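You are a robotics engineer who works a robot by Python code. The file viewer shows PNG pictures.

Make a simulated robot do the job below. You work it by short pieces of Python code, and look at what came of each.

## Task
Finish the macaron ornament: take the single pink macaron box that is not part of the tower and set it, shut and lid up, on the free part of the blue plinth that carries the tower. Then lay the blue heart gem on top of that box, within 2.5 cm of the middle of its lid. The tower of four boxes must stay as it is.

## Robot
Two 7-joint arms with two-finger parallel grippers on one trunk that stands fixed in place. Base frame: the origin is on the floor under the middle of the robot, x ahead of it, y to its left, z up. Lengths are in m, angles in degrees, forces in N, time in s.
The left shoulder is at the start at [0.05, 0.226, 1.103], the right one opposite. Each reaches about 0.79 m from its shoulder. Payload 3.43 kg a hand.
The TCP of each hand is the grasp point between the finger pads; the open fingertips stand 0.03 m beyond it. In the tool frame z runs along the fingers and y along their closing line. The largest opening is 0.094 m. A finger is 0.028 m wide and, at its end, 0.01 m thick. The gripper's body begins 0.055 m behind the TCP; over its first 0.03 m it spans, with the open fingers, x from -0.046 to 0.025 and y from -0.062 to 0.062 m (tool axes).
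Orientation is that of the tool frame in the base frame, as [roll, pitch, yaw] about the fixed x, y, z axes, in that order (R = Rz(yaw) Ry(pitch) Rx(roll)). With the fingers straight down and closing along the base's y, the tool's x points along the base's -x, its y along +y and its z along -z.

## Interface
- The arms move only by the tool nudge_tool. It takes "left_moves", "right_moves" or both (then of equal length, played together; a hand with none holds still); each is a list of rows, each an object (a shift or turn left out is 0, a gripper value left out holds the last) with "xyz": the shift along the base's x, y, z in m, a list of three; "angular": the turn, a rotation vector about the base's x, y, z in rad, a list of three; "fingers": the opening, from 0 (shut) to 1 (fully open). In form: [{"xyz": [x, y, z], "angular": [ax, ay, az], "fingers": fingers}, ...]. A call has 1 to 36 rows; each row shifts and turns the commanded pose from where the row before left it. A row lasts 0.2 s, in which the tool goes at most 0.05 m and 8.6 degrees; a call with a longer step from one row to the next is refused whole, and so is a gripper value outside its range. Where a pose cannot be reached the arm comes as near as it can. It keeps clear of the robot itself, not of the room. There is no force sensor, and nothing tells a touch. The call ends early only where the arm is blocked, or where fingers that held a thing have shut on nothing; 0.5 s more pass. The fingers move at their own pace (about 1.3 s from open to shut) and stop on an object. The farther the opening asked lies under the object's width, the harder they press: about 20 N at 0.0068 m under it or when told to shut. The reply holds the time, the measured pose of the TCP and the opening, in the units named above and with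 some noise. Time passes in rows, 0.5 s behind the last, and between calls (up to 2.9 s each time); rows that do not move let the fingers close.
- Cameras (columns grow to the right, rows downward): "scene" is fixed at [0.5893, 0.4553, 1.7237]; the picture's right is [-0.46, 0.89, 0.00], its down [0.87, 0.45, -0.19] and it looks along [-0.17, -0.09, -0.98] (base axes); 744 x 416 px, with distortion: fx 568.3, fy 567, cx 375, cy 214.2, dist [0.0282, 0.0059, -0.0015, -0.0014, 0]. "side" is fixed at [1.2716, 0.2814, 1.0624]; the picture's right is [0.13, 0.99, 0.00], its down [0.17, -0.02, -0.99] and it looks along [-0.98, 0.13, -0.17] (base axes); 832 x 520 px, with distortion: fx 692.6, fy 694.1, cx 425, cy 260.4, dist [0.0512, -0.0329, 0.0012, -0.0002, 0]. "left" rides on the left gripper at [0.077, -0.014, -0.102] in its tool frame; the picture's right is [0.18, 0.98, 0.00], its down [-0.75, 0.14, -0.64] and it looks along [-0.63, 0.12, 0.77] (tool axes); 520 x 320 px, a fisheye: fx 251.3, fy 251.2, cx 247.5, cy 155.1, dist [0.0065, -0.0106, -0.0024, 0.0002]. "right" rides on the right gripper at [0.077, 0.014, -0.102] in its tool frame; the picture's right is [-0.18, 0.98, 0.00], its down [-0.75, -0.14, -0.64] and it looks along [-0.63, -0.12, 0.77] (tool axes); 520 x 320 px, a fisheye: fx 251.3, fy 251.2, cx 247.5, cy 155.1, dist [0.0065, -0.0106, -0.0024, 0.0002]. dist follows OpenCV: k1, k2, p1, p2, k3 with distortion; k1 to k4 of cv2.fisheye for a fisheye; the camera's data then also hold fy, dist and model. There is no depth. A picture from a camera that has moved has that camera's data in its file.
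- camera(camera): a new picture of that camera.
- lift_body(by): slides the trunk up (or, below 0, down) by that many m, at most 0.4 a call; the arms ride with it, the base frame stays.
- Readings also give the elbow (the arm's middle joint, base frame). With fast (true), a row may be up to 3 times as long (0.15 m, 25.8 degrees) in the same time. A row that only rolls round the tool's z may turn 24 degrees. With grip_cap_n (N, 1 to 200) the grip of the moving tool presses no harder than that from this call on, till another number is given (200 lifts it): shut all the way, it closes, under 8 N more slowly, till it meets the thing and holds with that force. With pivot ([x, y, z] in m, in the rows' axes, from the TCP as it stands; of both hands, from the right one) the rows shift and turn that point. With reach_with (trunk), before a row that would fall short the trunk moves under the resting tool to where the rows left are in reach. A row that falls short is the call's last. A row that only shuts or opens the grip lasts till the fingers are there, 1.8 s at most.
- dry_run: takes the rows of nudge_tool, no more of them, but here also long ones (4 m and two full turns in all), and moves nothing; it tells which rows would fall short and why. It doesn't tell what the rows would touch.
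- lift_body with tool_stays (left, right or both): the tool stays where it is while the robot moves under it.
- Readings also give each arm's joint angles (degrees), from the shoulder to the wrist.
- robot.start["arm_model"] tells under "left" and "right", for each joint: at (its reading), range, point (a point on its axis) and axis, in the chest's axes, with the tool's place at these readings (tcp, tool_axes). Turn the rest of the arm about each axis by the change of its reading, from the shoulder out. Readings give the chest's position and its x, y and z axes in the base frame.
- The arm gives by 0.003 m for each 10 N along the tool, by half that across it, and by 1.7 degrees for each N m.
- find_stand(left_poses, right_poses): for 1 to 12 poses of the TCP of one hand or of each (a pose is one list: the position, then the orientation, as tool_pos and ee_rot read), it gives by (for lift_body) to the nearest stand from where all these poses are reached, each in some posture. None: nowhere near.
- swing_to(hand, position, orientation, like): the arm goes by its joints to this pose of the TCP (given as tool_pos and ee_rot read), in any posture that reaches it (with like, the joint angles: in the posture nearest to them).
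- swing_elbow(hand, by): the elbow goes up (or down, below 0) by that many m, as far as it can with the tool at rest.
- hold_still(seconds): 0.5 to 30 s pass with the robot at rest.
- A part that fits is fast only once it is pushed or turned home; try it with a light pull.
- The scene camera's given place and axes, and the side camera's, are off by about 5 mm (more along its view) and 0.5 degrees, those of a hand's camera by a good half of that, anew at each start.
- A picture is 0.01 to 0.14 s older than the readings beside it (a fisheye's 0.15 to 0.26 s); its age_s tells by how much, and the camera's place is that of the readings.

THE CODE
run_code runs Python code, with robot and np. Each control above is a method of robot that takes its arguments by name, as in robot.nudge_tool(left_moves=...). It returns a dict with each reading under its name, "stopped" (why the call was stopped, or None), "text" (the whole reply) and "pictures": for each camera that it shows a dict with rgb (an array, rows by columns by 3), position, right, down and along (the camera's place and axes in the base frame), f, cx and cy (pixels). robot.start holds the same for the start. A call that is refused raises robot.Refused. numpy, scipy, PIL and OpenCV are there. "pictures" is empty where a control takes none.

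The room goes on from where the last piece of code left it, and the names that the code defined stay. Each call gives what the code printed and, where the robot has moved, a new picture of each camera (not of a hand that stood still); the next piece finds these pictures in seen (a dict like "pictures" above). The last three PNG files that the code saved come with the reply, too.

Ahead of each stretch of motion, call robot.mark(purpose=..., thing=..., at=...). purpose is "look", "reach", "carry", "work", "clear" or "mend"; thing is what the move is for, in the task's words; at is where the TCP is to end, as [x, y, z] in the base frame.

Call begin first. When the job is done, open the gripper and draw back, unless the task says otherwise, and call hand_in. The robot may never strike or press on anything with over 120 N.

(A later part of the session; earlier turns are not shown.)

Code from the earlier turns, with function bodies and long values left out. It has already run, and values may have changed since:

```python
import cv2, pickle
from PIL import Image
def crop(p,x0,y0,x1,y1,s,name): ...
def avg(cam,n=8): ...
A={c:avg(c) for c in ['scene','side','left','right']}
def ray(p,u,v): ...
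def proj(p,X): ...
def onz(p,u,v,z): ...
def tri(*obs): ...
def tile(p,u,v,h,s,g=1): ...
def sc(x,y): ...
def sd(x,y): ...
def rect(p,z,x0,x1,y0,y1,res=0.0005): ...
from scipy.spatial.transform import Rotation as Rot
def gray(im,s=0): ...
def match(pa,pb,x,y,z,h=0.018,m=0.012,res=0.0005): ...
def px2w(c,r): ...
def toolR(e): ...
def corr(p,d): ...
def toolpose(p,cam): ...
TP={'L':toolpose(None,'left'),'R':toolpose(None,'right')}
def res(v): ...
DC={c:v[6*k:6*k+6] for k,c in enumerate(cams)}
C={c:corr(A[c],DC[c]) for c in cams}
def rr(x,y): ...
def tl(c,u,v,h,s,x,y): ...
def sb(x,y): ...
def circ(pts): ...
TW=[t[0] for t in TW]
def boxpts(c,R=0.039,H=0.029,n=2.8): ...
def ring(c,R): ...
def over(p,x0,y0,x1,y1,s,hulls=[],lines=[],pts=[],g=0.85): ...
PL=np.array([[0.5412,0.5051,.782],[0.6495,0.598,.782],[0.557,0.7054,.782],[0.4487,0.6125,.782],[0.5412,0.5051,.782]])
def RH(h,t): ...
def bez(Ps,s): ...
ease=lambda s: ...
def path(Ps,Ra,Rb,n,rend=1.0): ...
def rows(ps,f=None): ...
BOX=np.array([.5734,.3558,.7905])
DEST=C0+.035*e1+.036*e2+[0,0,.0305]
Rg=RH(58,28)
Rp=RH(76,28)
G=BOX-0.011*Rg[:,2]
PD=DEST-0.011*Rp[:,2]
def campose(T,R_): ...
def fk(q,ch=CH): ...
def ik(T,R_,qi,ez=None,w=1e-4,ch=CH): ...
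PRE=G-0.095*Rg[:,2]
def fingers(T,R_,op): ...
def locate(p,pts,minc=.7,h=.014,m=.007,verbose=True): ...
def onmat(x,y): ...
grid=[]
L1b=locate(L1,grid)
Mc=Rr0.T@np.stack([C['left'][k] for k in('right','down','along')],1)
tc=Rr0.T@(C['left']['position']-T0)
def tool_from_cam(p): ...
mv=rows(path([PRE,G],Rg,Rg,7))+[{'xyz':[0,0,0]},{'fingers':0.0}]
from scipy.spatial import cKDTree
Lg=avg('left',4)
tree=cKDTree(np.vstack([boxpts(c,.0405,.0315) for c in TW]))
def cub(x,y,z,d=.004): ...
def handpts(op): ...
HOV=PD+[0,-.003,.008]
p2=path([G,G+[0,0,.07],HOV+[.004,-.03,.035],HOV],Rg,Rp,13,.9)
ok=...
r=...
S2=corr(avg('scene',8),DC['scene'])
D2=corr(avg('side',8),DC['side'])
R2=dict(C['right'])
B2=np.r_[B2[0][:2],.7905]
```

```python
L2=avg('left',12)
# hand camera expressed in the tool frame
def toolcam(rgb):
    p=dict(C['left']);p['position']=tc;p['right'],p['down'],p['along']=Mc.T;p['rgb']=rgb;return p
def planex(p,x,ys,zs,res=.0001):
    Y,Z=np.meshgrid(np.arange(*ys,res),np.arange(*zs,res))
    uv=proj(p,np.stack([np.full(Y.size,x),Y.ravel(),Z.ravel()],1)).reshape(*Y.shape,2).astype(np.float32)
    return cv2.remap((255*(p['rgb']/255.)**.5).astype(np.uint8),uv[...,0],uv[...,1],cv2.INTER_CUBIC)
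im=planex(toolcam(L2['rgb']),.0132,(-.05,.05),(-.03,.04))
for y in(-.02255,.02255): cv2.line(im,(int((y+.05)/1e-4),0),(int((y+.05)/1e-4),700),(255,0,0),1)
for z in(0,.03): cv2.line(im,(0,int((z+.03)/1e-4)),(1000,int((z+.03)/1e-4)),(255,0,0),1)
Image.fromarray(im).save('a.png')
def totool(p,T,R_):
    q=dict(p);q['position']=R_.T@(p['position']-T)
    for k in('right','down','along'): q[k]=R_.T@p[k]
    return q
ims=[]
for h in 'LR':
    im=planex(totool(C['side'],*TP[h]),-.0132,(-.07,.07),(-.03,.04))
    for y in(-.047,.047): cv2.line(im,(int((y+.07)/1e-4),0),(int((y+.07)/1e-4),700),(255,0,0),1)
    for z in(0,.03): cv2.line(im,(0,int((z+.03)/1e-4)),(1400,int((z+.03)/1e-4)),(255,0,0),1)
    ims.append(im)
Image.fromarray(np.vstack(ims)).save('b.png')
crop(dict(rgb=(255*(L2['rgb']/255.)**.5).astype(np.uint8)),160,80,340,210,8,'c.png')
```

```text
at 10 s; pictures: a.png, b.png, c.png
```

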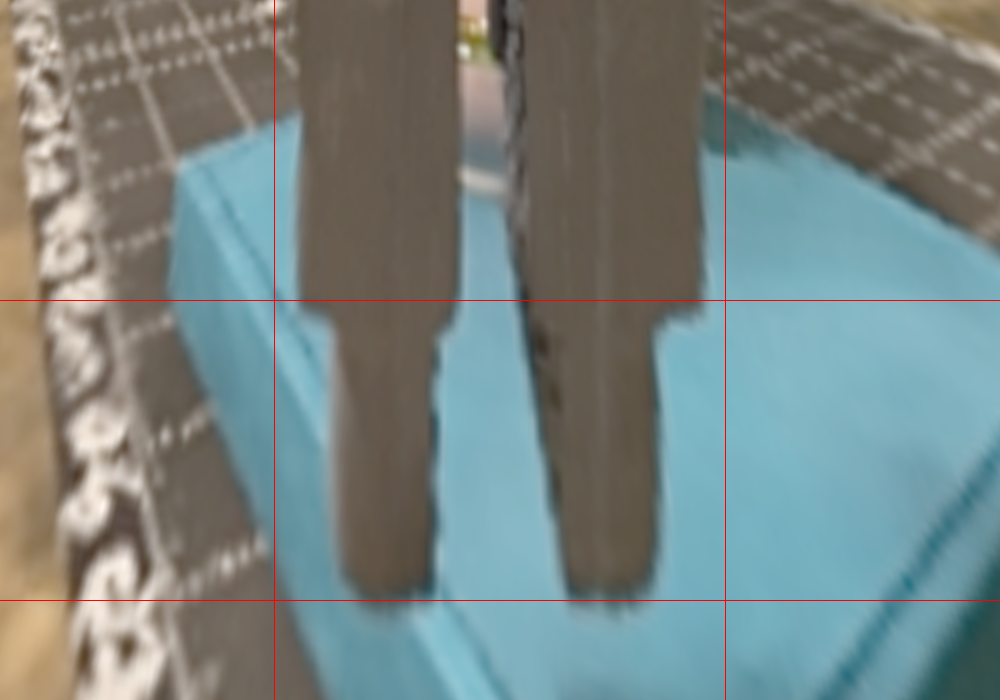

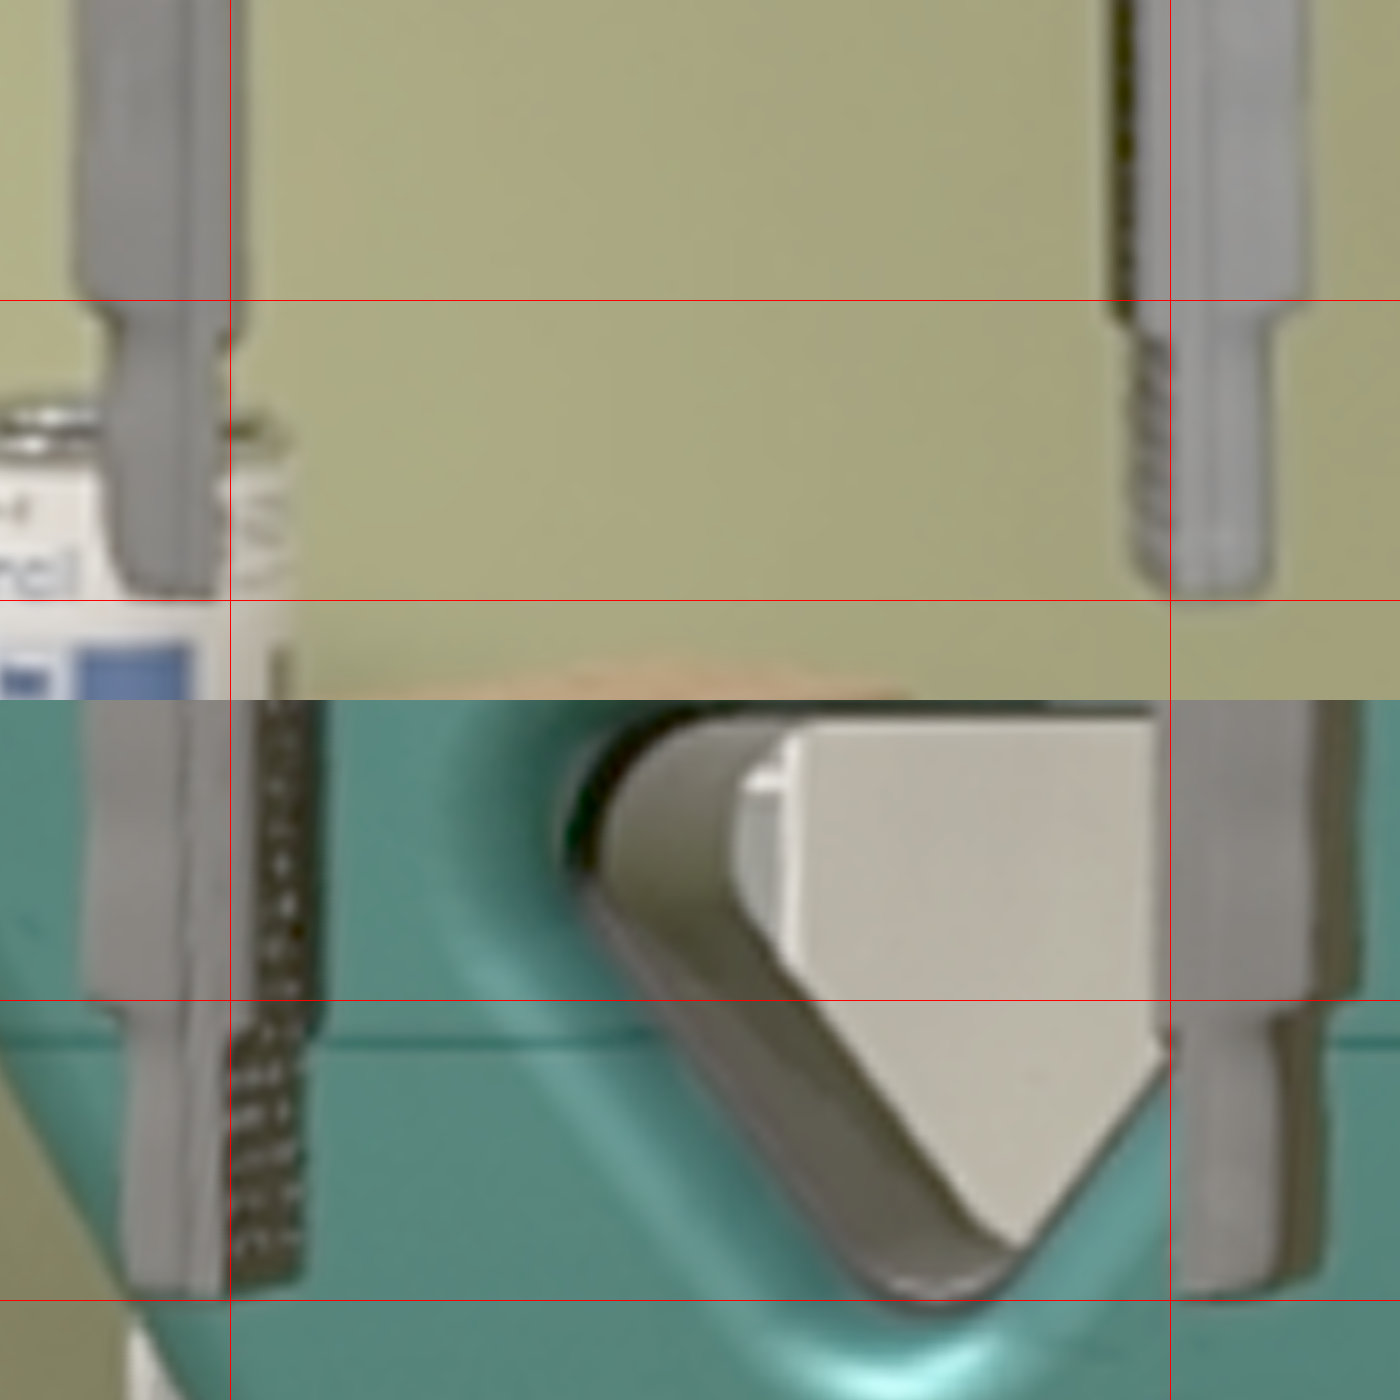

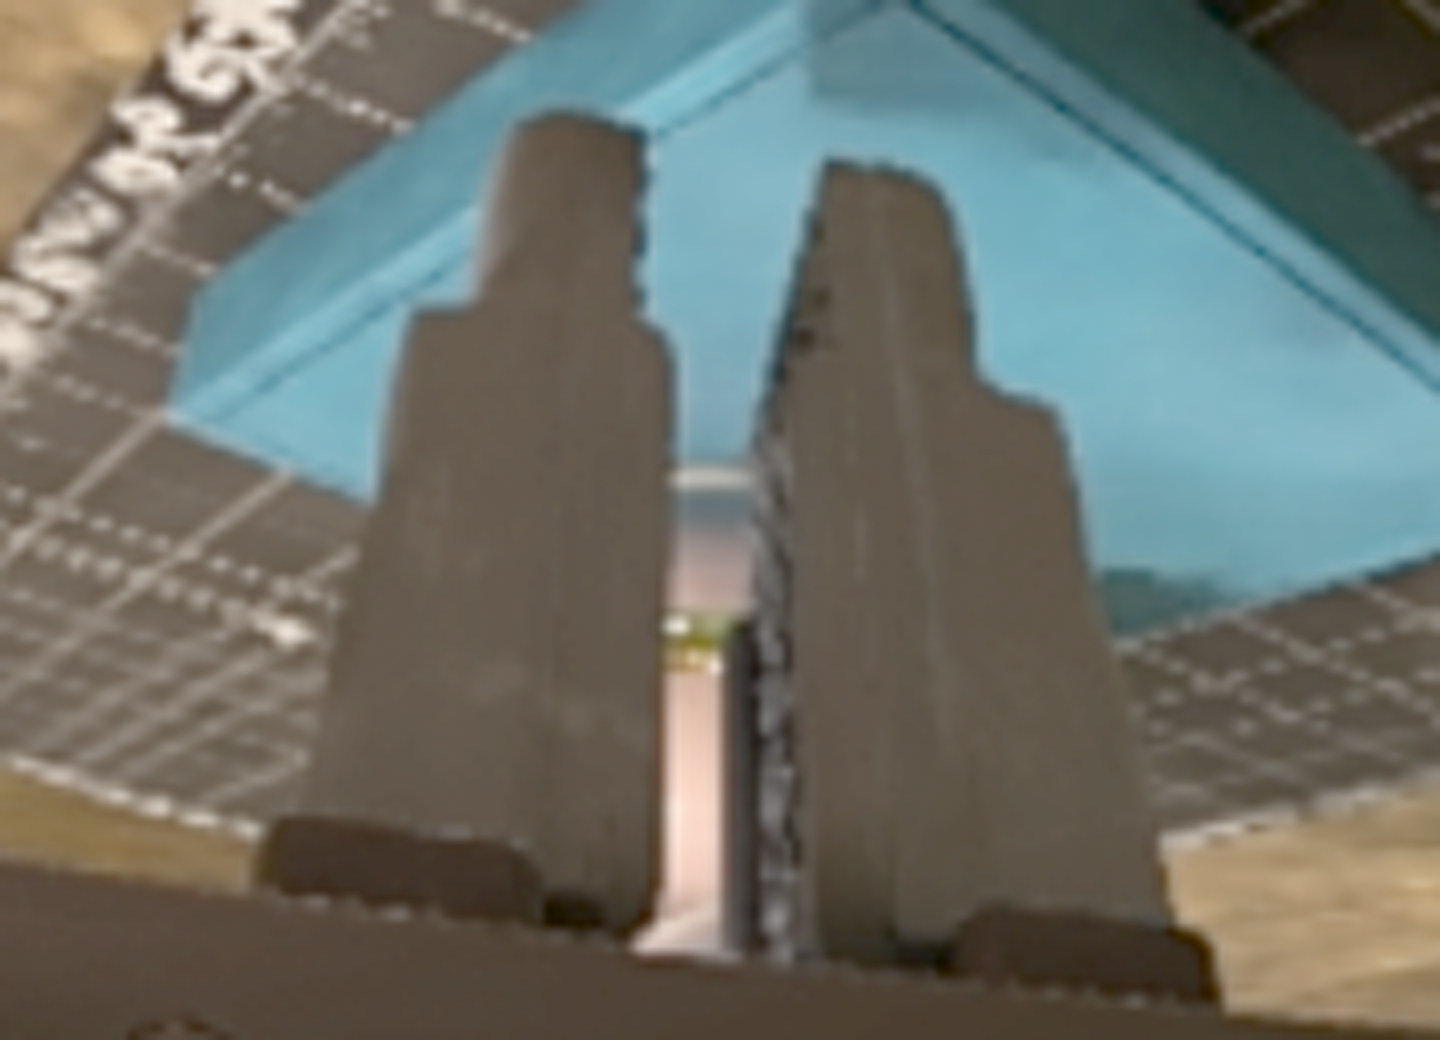

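```python
B2=np.array([.5675,.3720,.7905])
R2g=RH(72,50);cpt=np.array([.0045,0,-.002])
G2=B2-R2g@cpt;hd=np.array([np.cos(np.radians(72)),np.sin(np.radians(72)),0])
PRE2=G2-.022*hd+[0,0,.055]
cur=np.array(r['left_tool_pos']);curR=toolR(r['left_ee_rot'])
def handpts(op):
    return np.vstack([cub((-.046,.025),(-.062,.062),(-.11,-.055)),cub((-.05,.05),(-.05,.05),(-.24,-.11),.008),cub((.06,.1),(-.032,.004),(-.13,-.09))]+[cub((-.014,.014),sorted((s*(op/2-.002),s*(op/2+.015))),(-.055,.003),.002) for s in(-1,1)]+[cub((-.0132,.0132),sorted((s*op/2,s*(op/2+.01))),(.003,.03),.002) for s in(-1,1)])
p3=path([cur,cur+[0,-.04,.04],PRE2-.02*hd+[0,0,.065],PRE2],curR,R2g,10)
tb=cKDTree(boxpts(B2,.04,.0305));ok=True
for k,(T,R_) in enumerate(p3+[(G2,R2g)]):
    op=min(.094,max(0,(k-2)*.0145));H=handpts(op)@R_.T+T
    d=tb.query(H)[0].min();print(T.round(3),round(op,3),round(d,4),H[:,2].min().round(4));ok&=d>.008 or k==len(p3)
PD2=DEST-R2g@cpt
mv=rows(p3,[1.0]*10)
t=robot.dry_run(left_moves=mv+rows([(PRE2,R2g),(G2,R2g),(G2+[0,0,.04],R2g),(PD2+[0,0,.015],R2g),(PD2,R2g)]))['text'];print(t)
if ok and 'every row' in t:
    robot.mark(purpose='mend',thing='single pink macaron box',at=[float(x) for x in G2])
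    r=robot.nudge_tool(left_moves=mv,grip_cap_n=200);print(r['text'])
    L3=corr(avg('left'),DC['left'])
    grid2=[g for g in grid if np.hypot(g[0]-.555,g[1]-.385)>.075]
    T,R_=tool_from_cam(L3);print(T.round(4),Rot.from_matrix(R_).as_euler('xyz',degrees=True).round(2),PRE2)
    def camat(T,R_,rgb):
        p=dict(C['left']);p['position']=T+R_@tc;p['right'],p['down'],p['along']=(R_@Mc).T;p['rgb']=rgb;return p
    L3c=camat(PRE2,R2g,L3['rgb'])
    Image.fromarray(over(L3c,130,0,400,190,5,[boxpts(B2,H=.0305)],[ring(B2,.04),PL]+fingers(G2,R2g,.094))).save('a.png')
    D2=corr(avg('side',4),DC['side'])
    Image.fromarray(over(D2,300,290,520,460,6,[boxpts(B2,H=.0305)],fingers(PRE2,R2g,.096))).save('b.png')
```

```text
[0.551 0.485 0.853] 0 0.0677 0.8201
[0.551 0.482 0.856] 0 0.0697 0.823
[0.551 0.472 0.863] 0 0.0664 0.8306
[0.551 0.456 0.873] 0.015 0.0568 0.8405
[0.552 0.434 0.882] 0.029 0.0469 0.85
[0.553 0.408 0.888] 0.044 0.0415 0.8568
[0.555 0.382 0.889] 0.058 0.0385 0.8581
[0.558 0.361 0.88 ] 0.073 0.0323 0.8499
[0.56  0.353 0.864] 0.087 0.0228 0.8338
[0.562 0.354 0.852] 0.094 0.0168 0.8222
[0.562 0.355 0.848] 0.094 0.0143 0.8183
[0.569 0.376 0.793] 0.094 0.005 0.7633
max step 0.0264 3.41
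max step 0.1847 0.0
every row is in reach
t: 12.3
left_tool_pos: [0.5629, 0.3548, 0.8468]
left_ee_rot: [-179.5, 50.1, -107.5]
left_opening: 0.0942
left_joint angles: [70.2, 37.6, -84.2, 79.2, 30.0, -101.9, 113.0]
left_elbow: [0.288, 0.3947, 1.0193]
right_tool_pos: [0.4074, 0.0559, 1.0274]
right_ee_rot: [180.0, -0.1, 180.0]
right_opening: 0.0941
right_joint angles: [97.9, 3.6, -77.9, 84.9, -83.1, 103.1, -97.1]
right_elbow: [0.3519, -0.2251, 1.1498]
left joints allow a turn about the tool's z of: [300.0, -120.0]
trunk travel left (down, up): [-0.13, 0.137]
chest position: [-0.0001, -0.001, 1.1022]
chest axes: [[1.0, 0.0, 0.0], [0.0, 1.0, 0.0], [0.0, 0.0, 1.0]]
[0.5655 0.3538 0.8457] [-179.36   50.23 -107.24] [0.56206891 0.35528483 0.84766162]
at 12 s; pictures: scene, left, side, a.png, b.png
```

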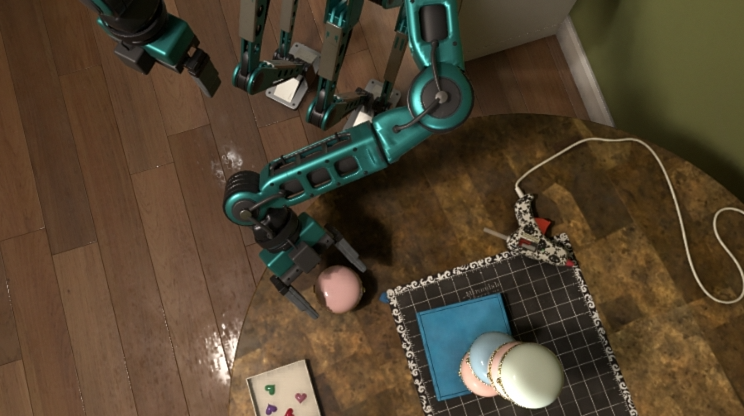

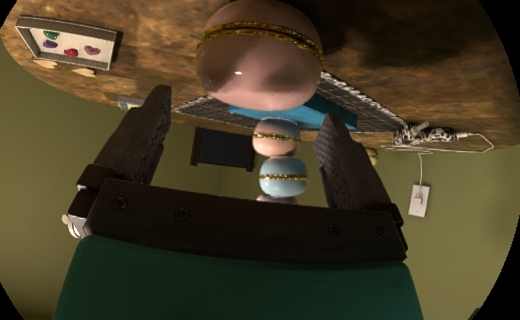

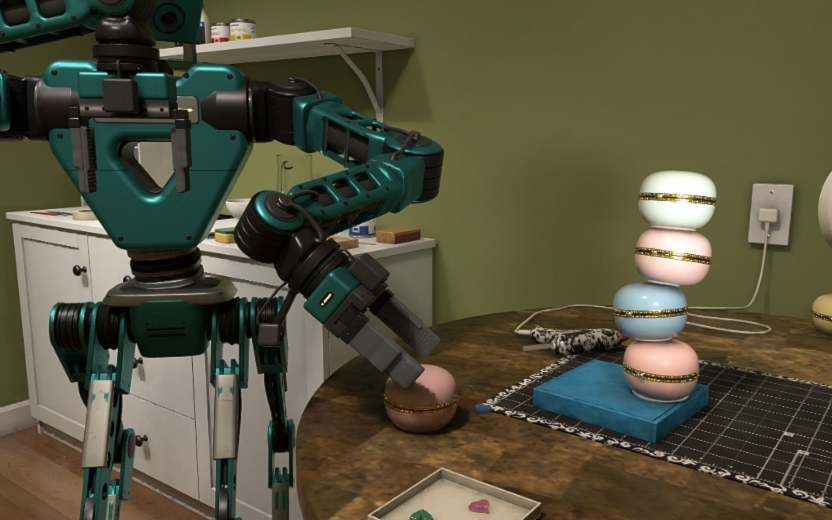

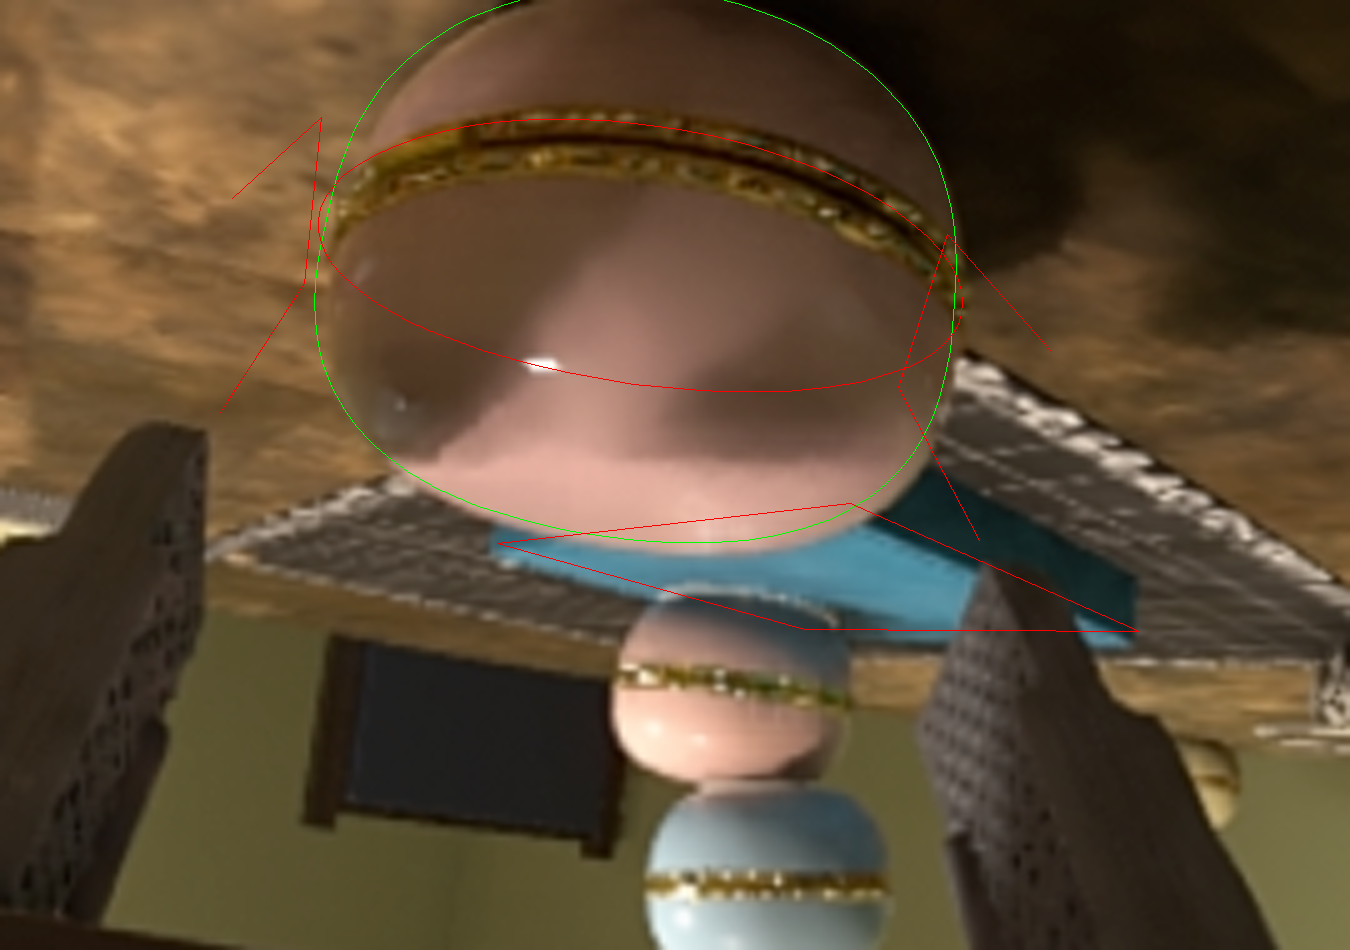

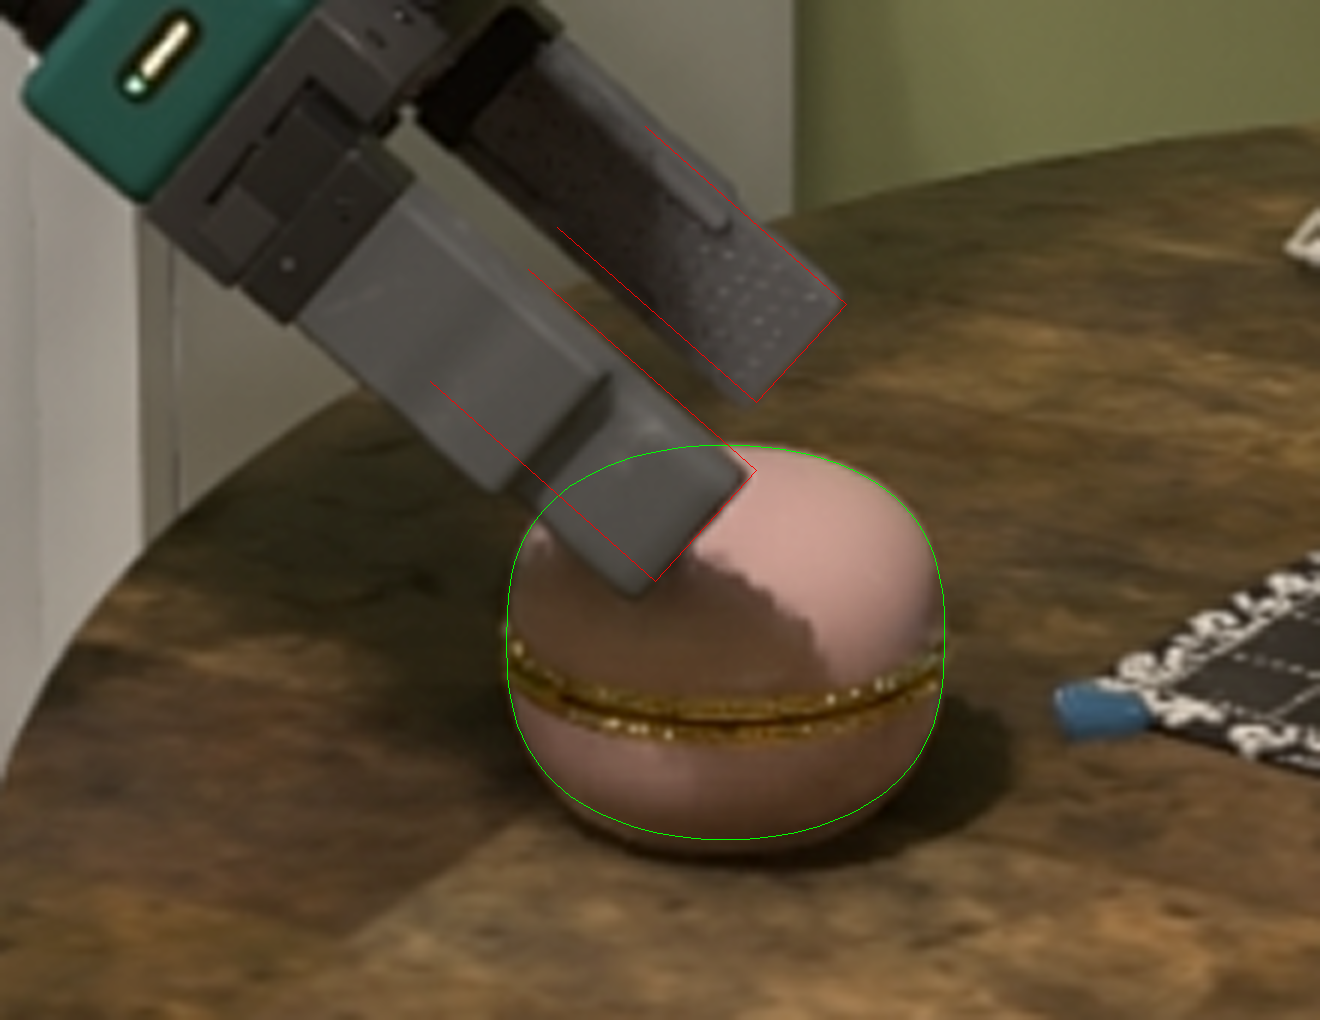

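```python
cur=np.array([.5629,.3548,.8465]);curR=toolR([-179.7,50.1,-107.7])
robot.mark(purpose='mend',thing='single pink macaron box',at=[float(x) for x in G2])
r=robot.nudge_tool(left_moves=rows(path([cur,G2],curR,R2g,6))+[{'xyz':[0,0,0]},{'fingers':0.0}]);print(r['text'])
Lg2=avg('left',4);Dg2=corr(avg('side',4),DC['side'])
if r['stopped'] is None and .07<r['left_opening']<.088:
    robot.mark(purpose='carry',thing='single pink macaron box',at=[float(x) for x in PD2])
    r=robot.nudge_tool(left_moves=[{'xyz':[0,0,d]} for d in(.002,.003,.003)]);print(r['text'])
L4=avg('left',4);D2=corr(avg('side',4),DC['side'])
Image.fromarray(np.hstack([over(Dg2,340,320,490,450,5,[boxpts(B2,H=.0305)],fingers(G2,R2g,.08)),over(D2,340,320,490,450,5,[boxpts(B2+[0,0,.008],H=.0305)],[ring(B2+[0,0,.008],.04)])])).save('a.png')
Image.fromarray(np.hstack([tile(Lg2,250,130,100,4,.5),tile(L4,250,130,100,4,.5)])).save('b.png')
```

```text
max step 0.0146 0.06
t: 15.0
left_tool_pos: [0.5685, 0.3758, 0.7919]
left_ee_rot: [179.9, 49.9, -108.1]
left_opening: 0.081
left_joint angles: [66.2, 36.2, -86.3, 71.1, 28.4, -93.1, 113.8]
left_elbow: [0.2857, 0.3912, 0.9977]
right_tool_pos: [0.4074, 0.0559, 1.0274]
right_ee_rot: [180.0, -0.1, 180.0]
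right_opening: 0.0941
right_joint angles: [97.8, 3.6, -78.0, 84.9, -83.1, 103.1, -97.0]
right_elbow: [0.3469, -0.2264, 1.1471]
left joints allow a turn about the tool's z of: [300.0, -110.0]
trunk travel left (down, up): [-0.13, 0.137]
chest position: [-0.0001, -0.001, 1.1025]
chest axes: [[1.0, 0.0, 0.0], [0.0, 1.0, 0.0], [0.0, 0.0, 1.0]]
t: 15.9
left_tool_pos: [0.5695, 0.3765, 0.8014]
left_ee_rot: [179.9, 49.9, -108.1]
left_opening: 0.081
left_joint angles: [66.9, 36.7, -85.8, 71.9, 28.7, -94.0, 113.2]
left_elbow: [0.2892, 0.3923, 1.0044]
right_tool_pos: [0.4075, 0.056, 1.0274]
right_ee_rot: [180.0, -0.1, 180.0]
right_opening: 0.0941
right_joint angles: [97.8, 3.6, -78.0, 84.9, -83.1, 103.1, -97.0]
right_elbow: [0.3469, -0.2264, 1.1471]
left joints allow a turn about the tool's z of: [300.0, -110.0]
trunk travel left (down, up): [-0.13, 0.137]
chest position: [-0.0, -0.001, 1.1025]
chest axes: [[1.0, 0.0, -0.0001], [0.0, 1.0, 0.0], [0.0001, 0.0, 1.0]]
at 16 s; pictures: scene, left, side, a.png, b.png
```

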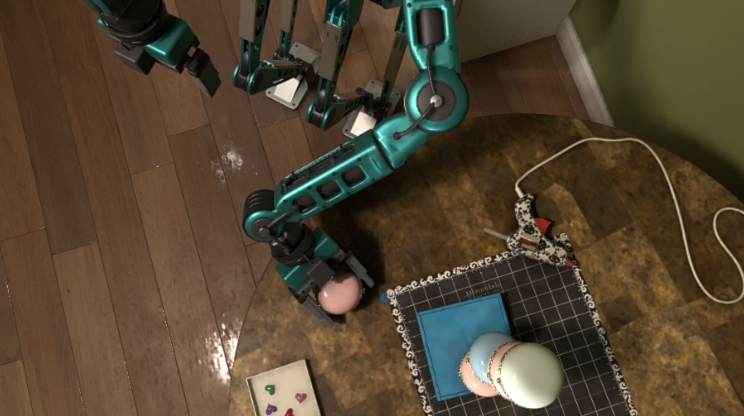

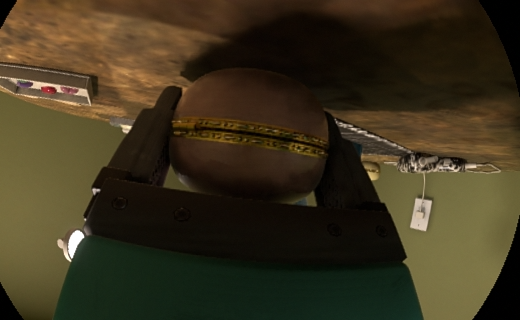

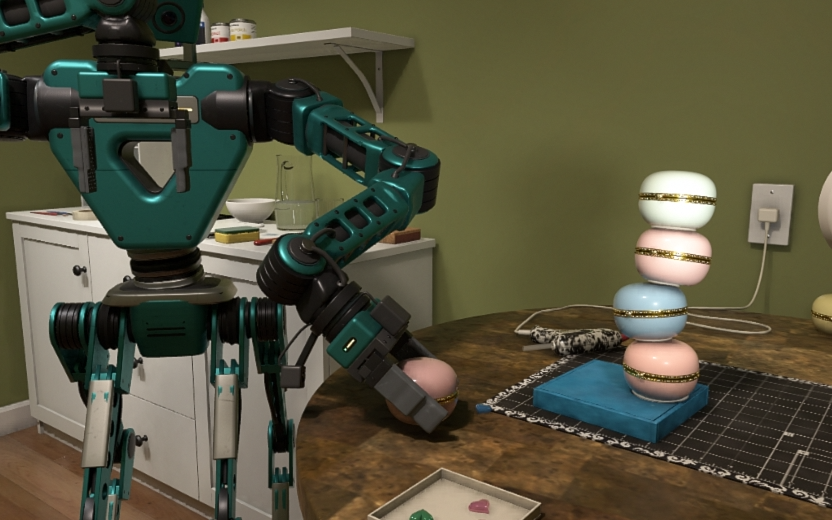

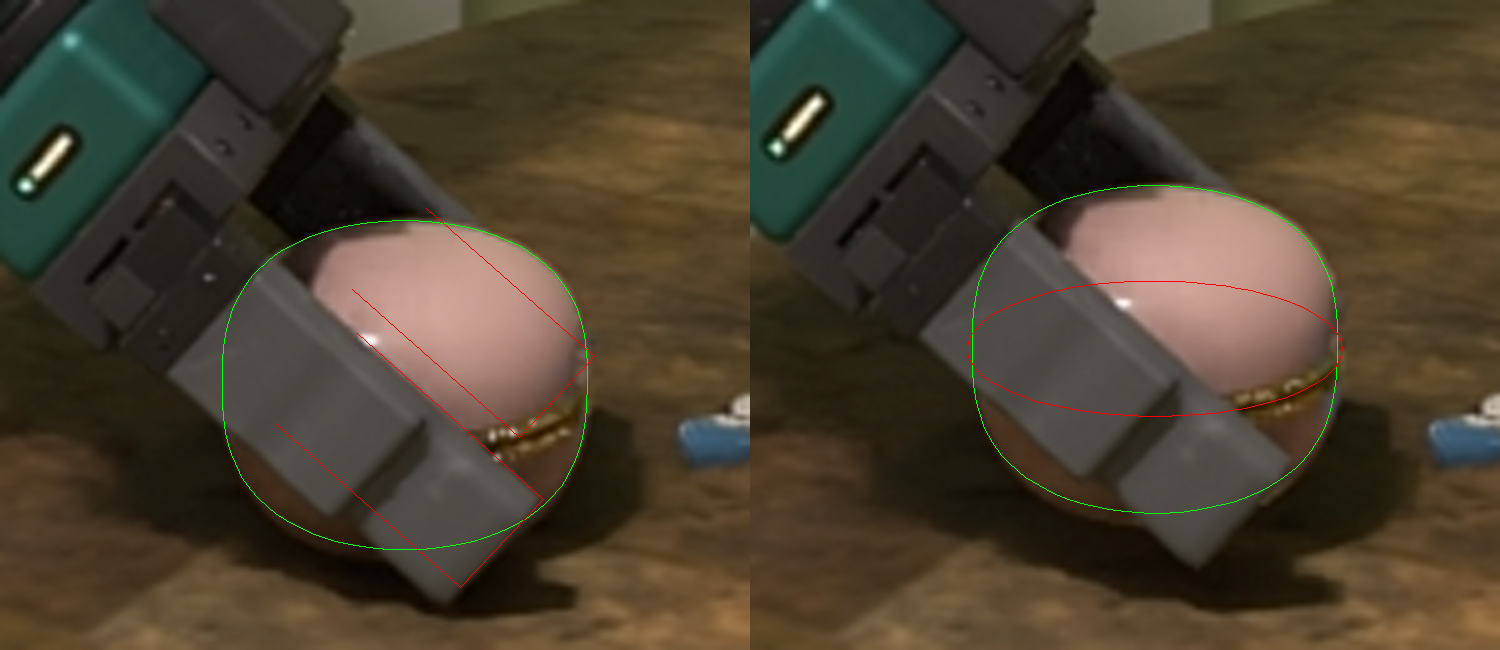

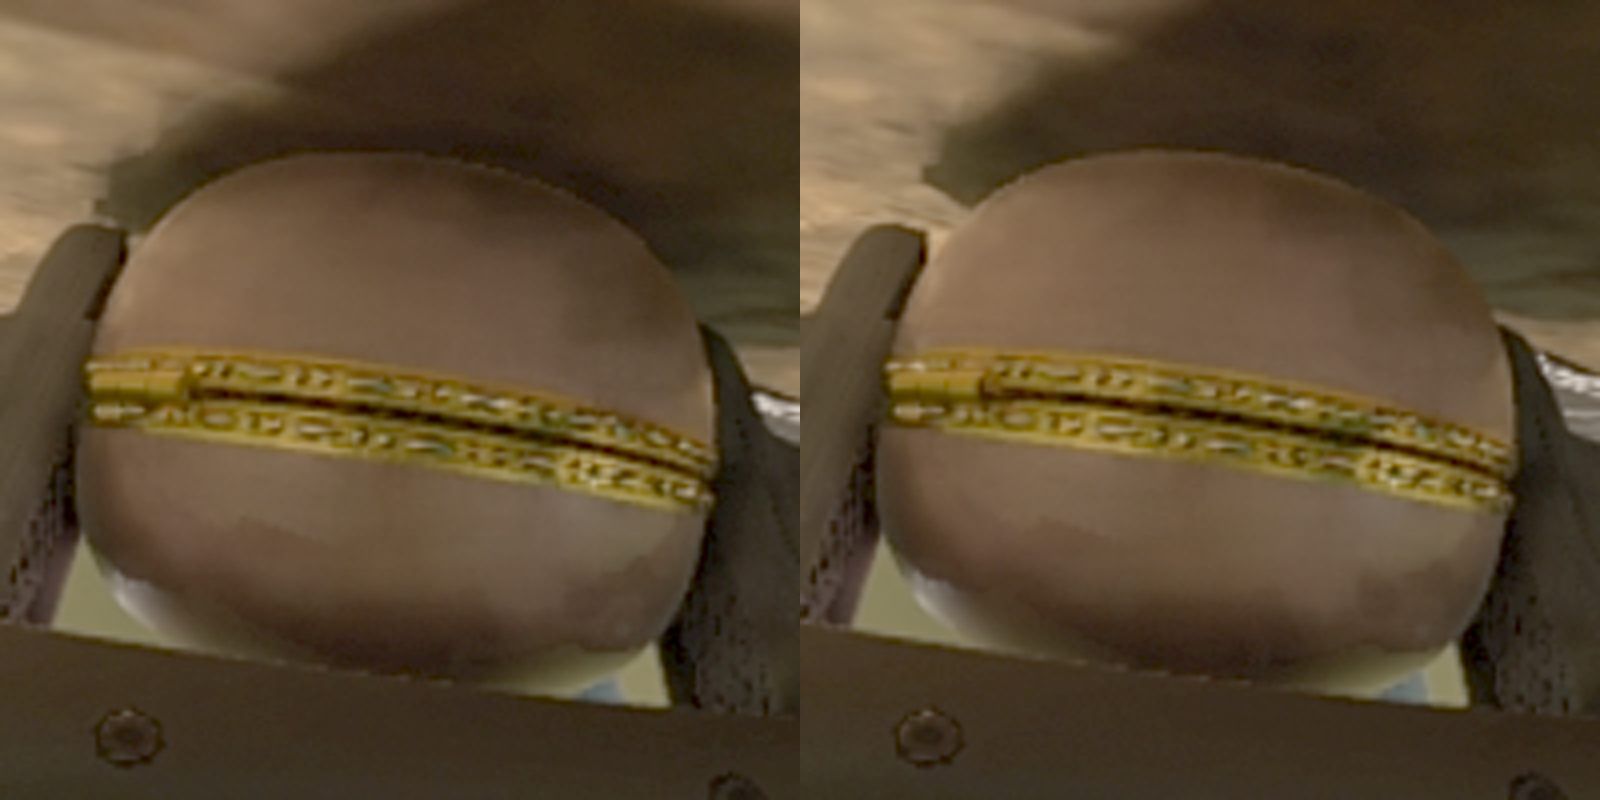

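```python
cur=G2+[0,0,.008];HOV=PD2+[0,-.001,.005]
p4=path([cur,cur+[0,0,.045],HOV+[.002,-.015,.035],HOV],R2g,R2g,14)
ok=True
for T,R_ in p4+[(PD2,R2g)]:
    b=T+R_@cpt;H=handpts(.094)@R_.T+T
    db=tree.query(boxpts(b,.04,.0305))[0].min();dh=tree.query(H)[0].min()
    print(b.round(3),'bottom',round(b[2]-.0305,4),'tower gap box/hand',round(db,4),round(dh,4));ok&=db>.006 and dh>.012
if ok:
    robot.mark(purpose='carry',thing='single pink macaron box',at=[float(x) for x in PD2])
    r=robot.nudge_tool(left_moves=rows(p4));print(r['text'],HOV)
    b=HOV+R2g@cpt
    D2=corr(avg('side',4),DC['side']);S2=corr(avg('scene',4),DC['scene']);L5=avg('left',8)
    Image.fromarray(np.vstack([over(D2,490,290,730,450,5,[boxpts(b,H=.0305)],[ring(b,.04),PL]),over(S2,340,270,580,416,5,[boxpts(b,H=.0305)],[PL])])).save('a.png')
    L5c=camat(HOV,R2g,L5['rgb']);u,v_=proj(L5c,[.544,.4455,.763])[0];print(u,v_)
    Image.fromarray(np.hstack([tile(L4,250,100,100,4,.5),tile(L5,250,100,100,4,.5)])).save('c.png')
```

```text
[0.568 0.372 0.798] bottom 0.768 tower gap box/hand 0.1877 0.1816
[0.567 0.372 0.801] bottom 0.7706 tower gap box/hand 0.1875 0.1813
[0.567 0.375 0.808] bottom 0.7776 tower gap box/hand 0.1842 0.1785
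[0.566 0.383 0.817] bottom 0.7864 tower gap box/hand 0.1742 0.1681
[0.564 0.397 0.825] bottom 0.7943 tower gap box/hand 0.159 0.1529
[0.562 0.415 0.831] bottom 0.8005 tower gap box/hand 0.1399 0.1344
[0.559 0.436 0.835] bottom 0.805 tower gap box/hand 0.1184 0.114
[0.557 0.459 0.838] bottom 0.8076 tower gap box/hand 0.0957 0.0934
[0.554 0.481 0.839] bottom 0.8084 tower gap box/hand 0.0733 0.0736
[0.551 0.503 0.838] bottom 0.8074 tower gap box/hand 0.0525 0.0564
[0.549 0.522 0.835] bottom 0.8047 tower gap box/hand 0.0349 0.044
[0.547 0.537 0.831] bottom 0.8003 tower gap box/hand 0.0222 0.0379
[0.545 0.548 0.825] bottom 0.7946 tower gap box/hand 0.0156 0.0343
[0.544 0.553 0.82 ] bottom 0.7893 tower gap box/hand 0.0111 0.0319
[0.544 0.554 0.818] bottom 0.787 tower gap box/hand 0.01 0.0313
[0.544 0.555 0.812] bottom 0.782 tower gap box/hand 0.009 0.0306
max step 0.0228 0.0
t: 19.1
left_tool_pos: [0.5447, 0.5586, 0.8203]
left_ee_rot: [179.9, 49.9, -108.1]
left_opening: 0.081
left_joint angles: [66.0, 55.8, -82.7, 68.8, 30.2, -75.9, 99.9]
left_elbow: [0.219, 0.4637, 1.0291]
right_tool_pos: [0.4075, 0.0561, 1.0273]
right_ee_rot: [180.0, -0.1, 180.0]
right_opening: 0.0941
right_joint angles: [97.9, 3.6, -77.9, 84.9, -83.1, 103.1, -97.0]
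right_elbow: [0.3523, -0.2226, 1.1483]
left joints allow a turn about the tool's z of: [290.0, -80.0]
trunk travel left (down, up): [-0.13, 0.137]
chest position: [-0.0, -0.0009, 1.1022]
chest axes: [[1.0, 0.0, -0.0001], [0.0, 1.0, -0.0001], [0.0001, 0.0001, 1.0]] [0.54569629 0.55841708 0.81966162]
188.16683800061975 -153.26254864362434
at 19 s; pictures: scene, left, side, a.png, c.png
```

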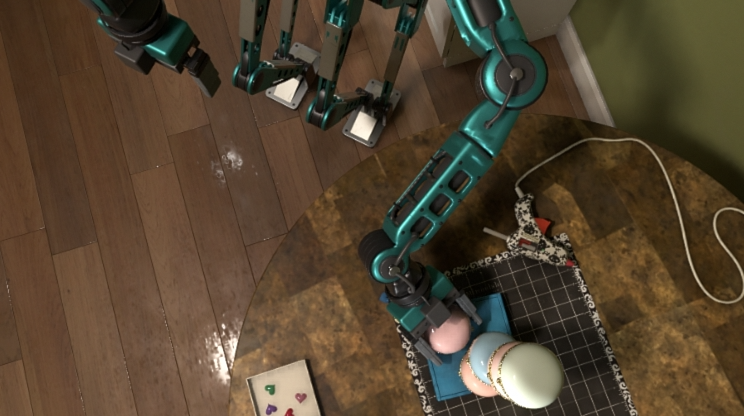

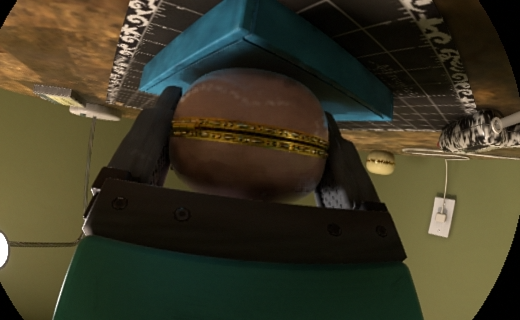

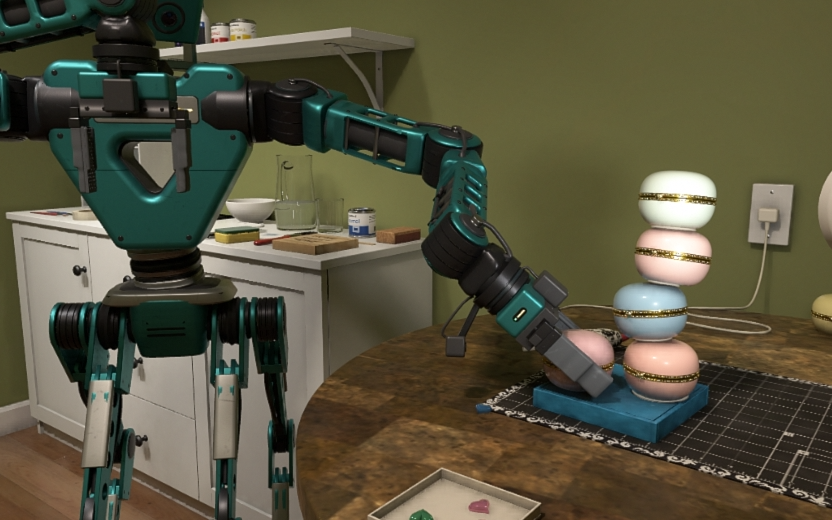

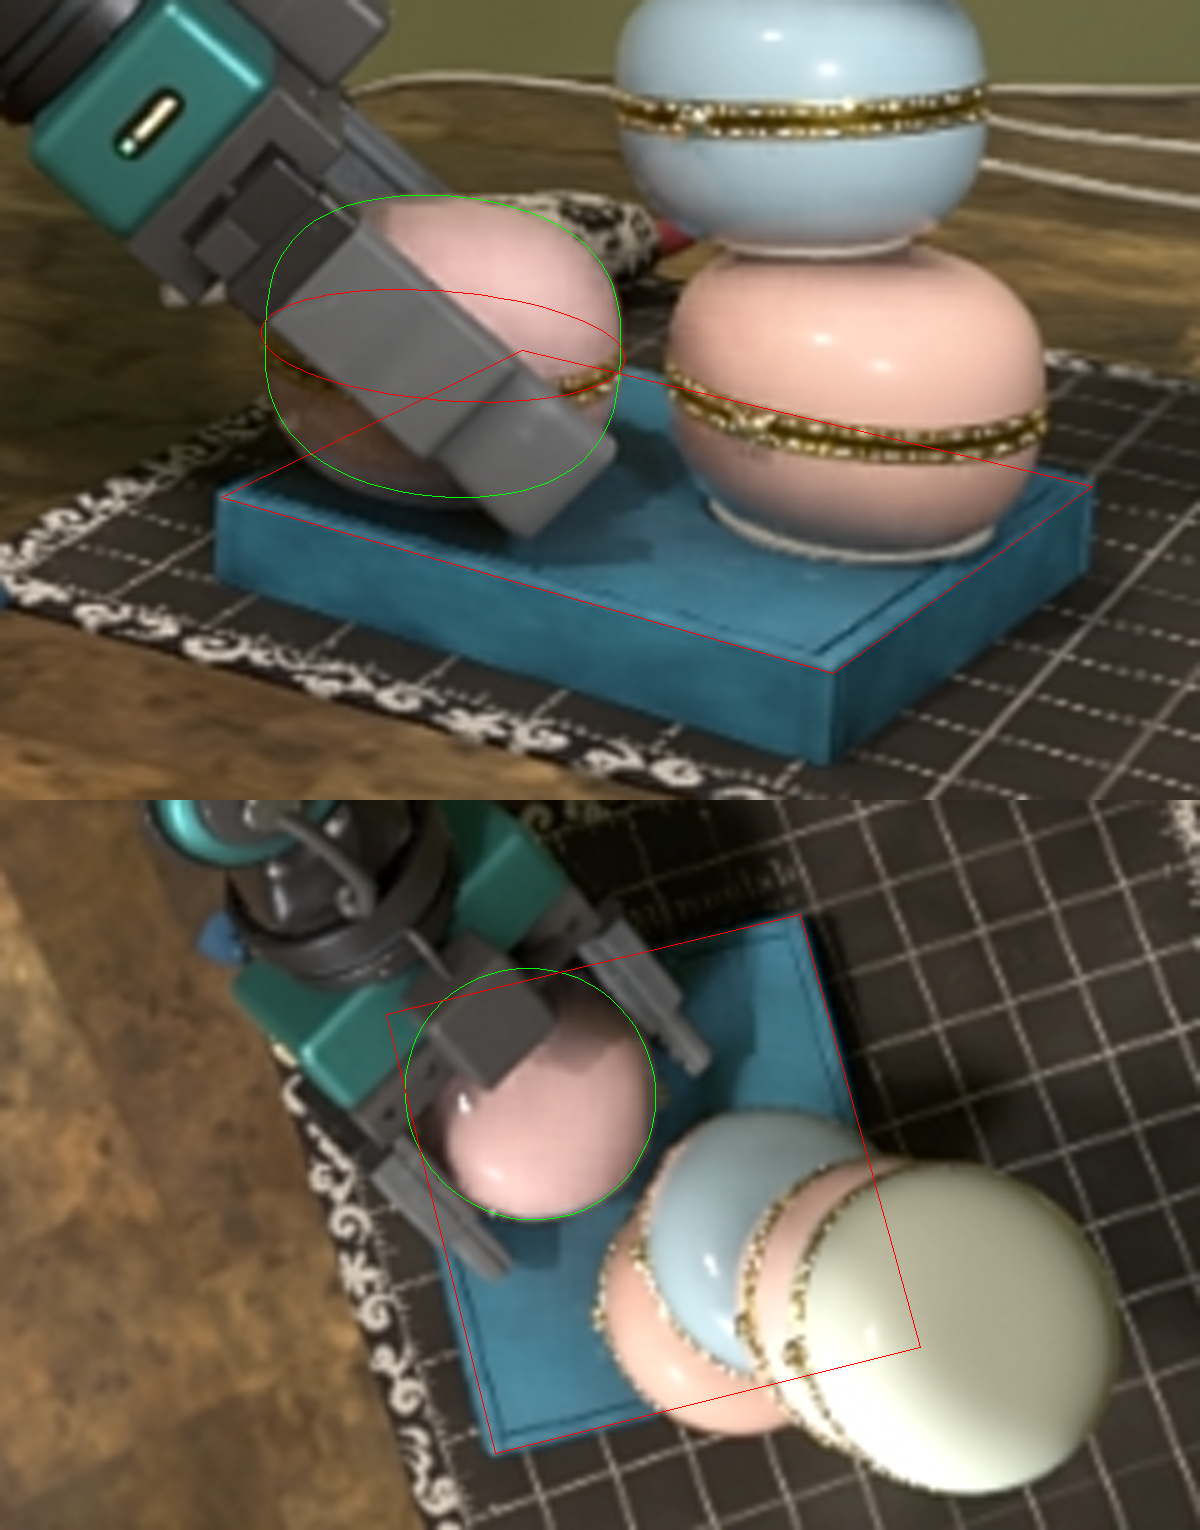

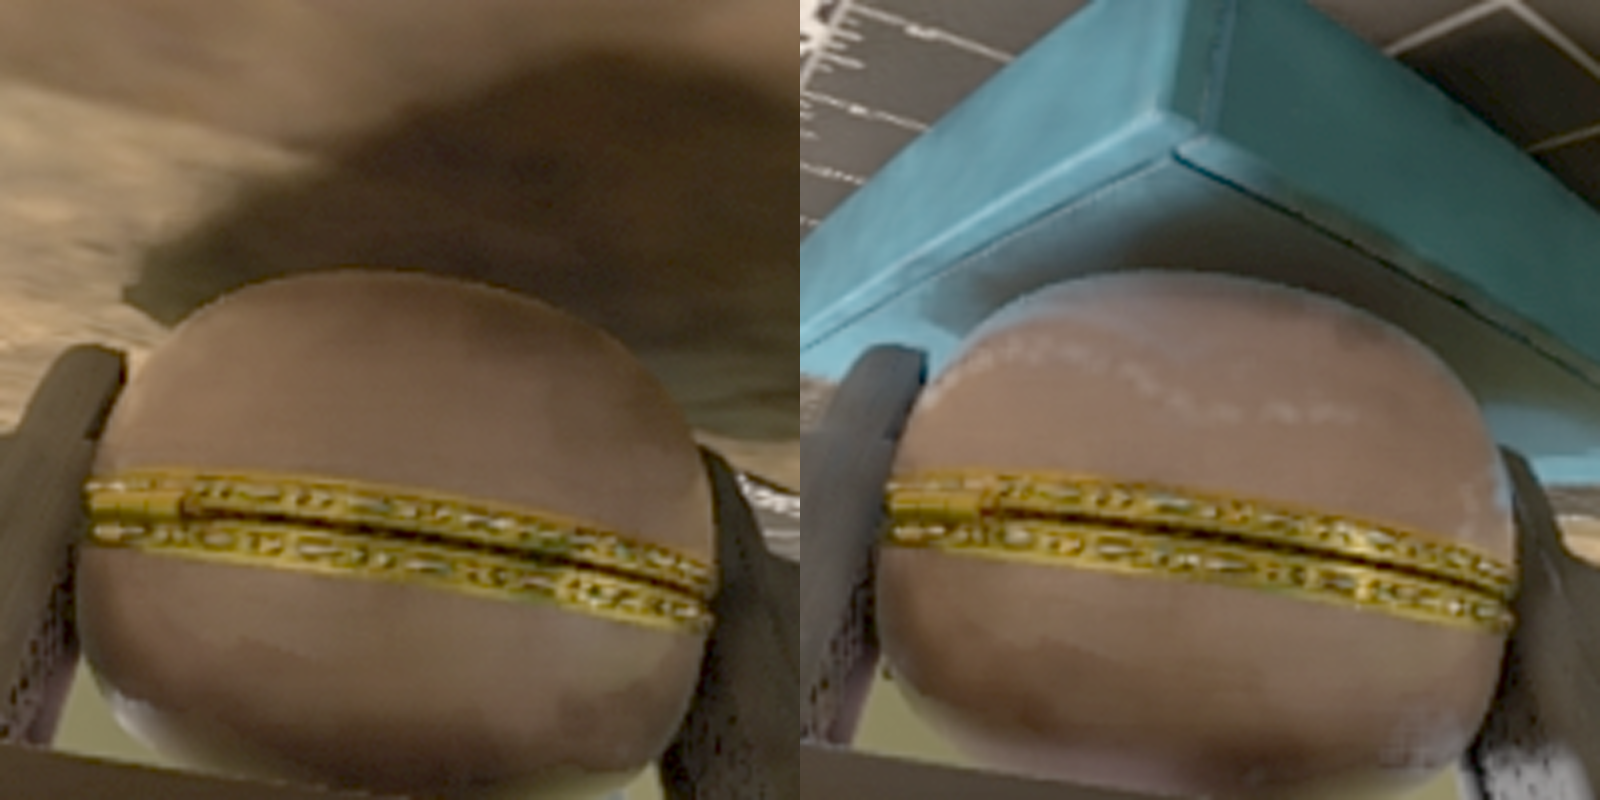

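```python
views=[C['scene'],C['side'],C['left'],C['right'],L1b]
def blue(p):
    f=p['rgb'].astype(np.float32);return (f[...,2]-f[...,0])
xs=np.arange(.525,.565,.0004);ys=np.arange(.425,.465,.0004);zs=np.arange(.758,.773,.001)
out=[]
for z in zs:
    Y,X=np.meshgrid(ys,xs);pts=np.stack([X.ravel(),Y.ravel(),np.full(X.size,z)],1)
    sc_=[]
    for p in views:
        uv=proj(p,pts).reshape(*X.shape,2).astype(np.float32)
        sc_.append(cv2.remap(blue(p),uv[...,0],uv[...,1],cv2.INTER_LINEAR)>0)
    n=np.sum(sc_,0);im=np.stack([n*40]*3,-1).astype(np.uint8);im[n==5]=(60,140,255)
    im=cv2.resize(im,(300,300),interpolation=cv2.INTER_NEAREST);cv2.putText(im,f'{z:.3f}',(5,20),0,.6,(255,255,0),1);out.append(im)
    if (n==5).any(): print(round(z,3),X[n==5].mean().round(4),Y[n==5].mean().round(4),(n==5).sum()*.16)
Image.fromarray(np.vstack([np.hstack(out[i*5:i*5+5]) for i in range(3)])).save('a.png')
Image.fromarray(np.vstack([np.hstack([tile(L3,70,45,36,10,.8),tile(Lg,95,140,36,10,.8)]),np.hstack([tile(A['scene'],285,392,24,15,.8),tile(A['side'],478,496,24,15,.8)])])).save('b.png')
```

```text
0.758 0.5417 0.4447 17.6
0.759 0.5427 0.4448 51.68
0.76 0.5436 0.4449 100.8
0.761 0.5443 0.445 155.52
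0.762 0.5441 0.4449 179.20000000000002
0.763 0.5436 0.4448 187.36
0.764 0.5432 0.4448 184.96
0.765 0.543 0.4446 166.88
0.766 0.5432 0.4443 132.96
0.767 0.5437 0.4439 88.32000000000001
0.768 0.5443 0.4429 42.4
0.769 0.5448 0.4422 11.200000000000001
at 19 s; pictures: a.png, b.png
```

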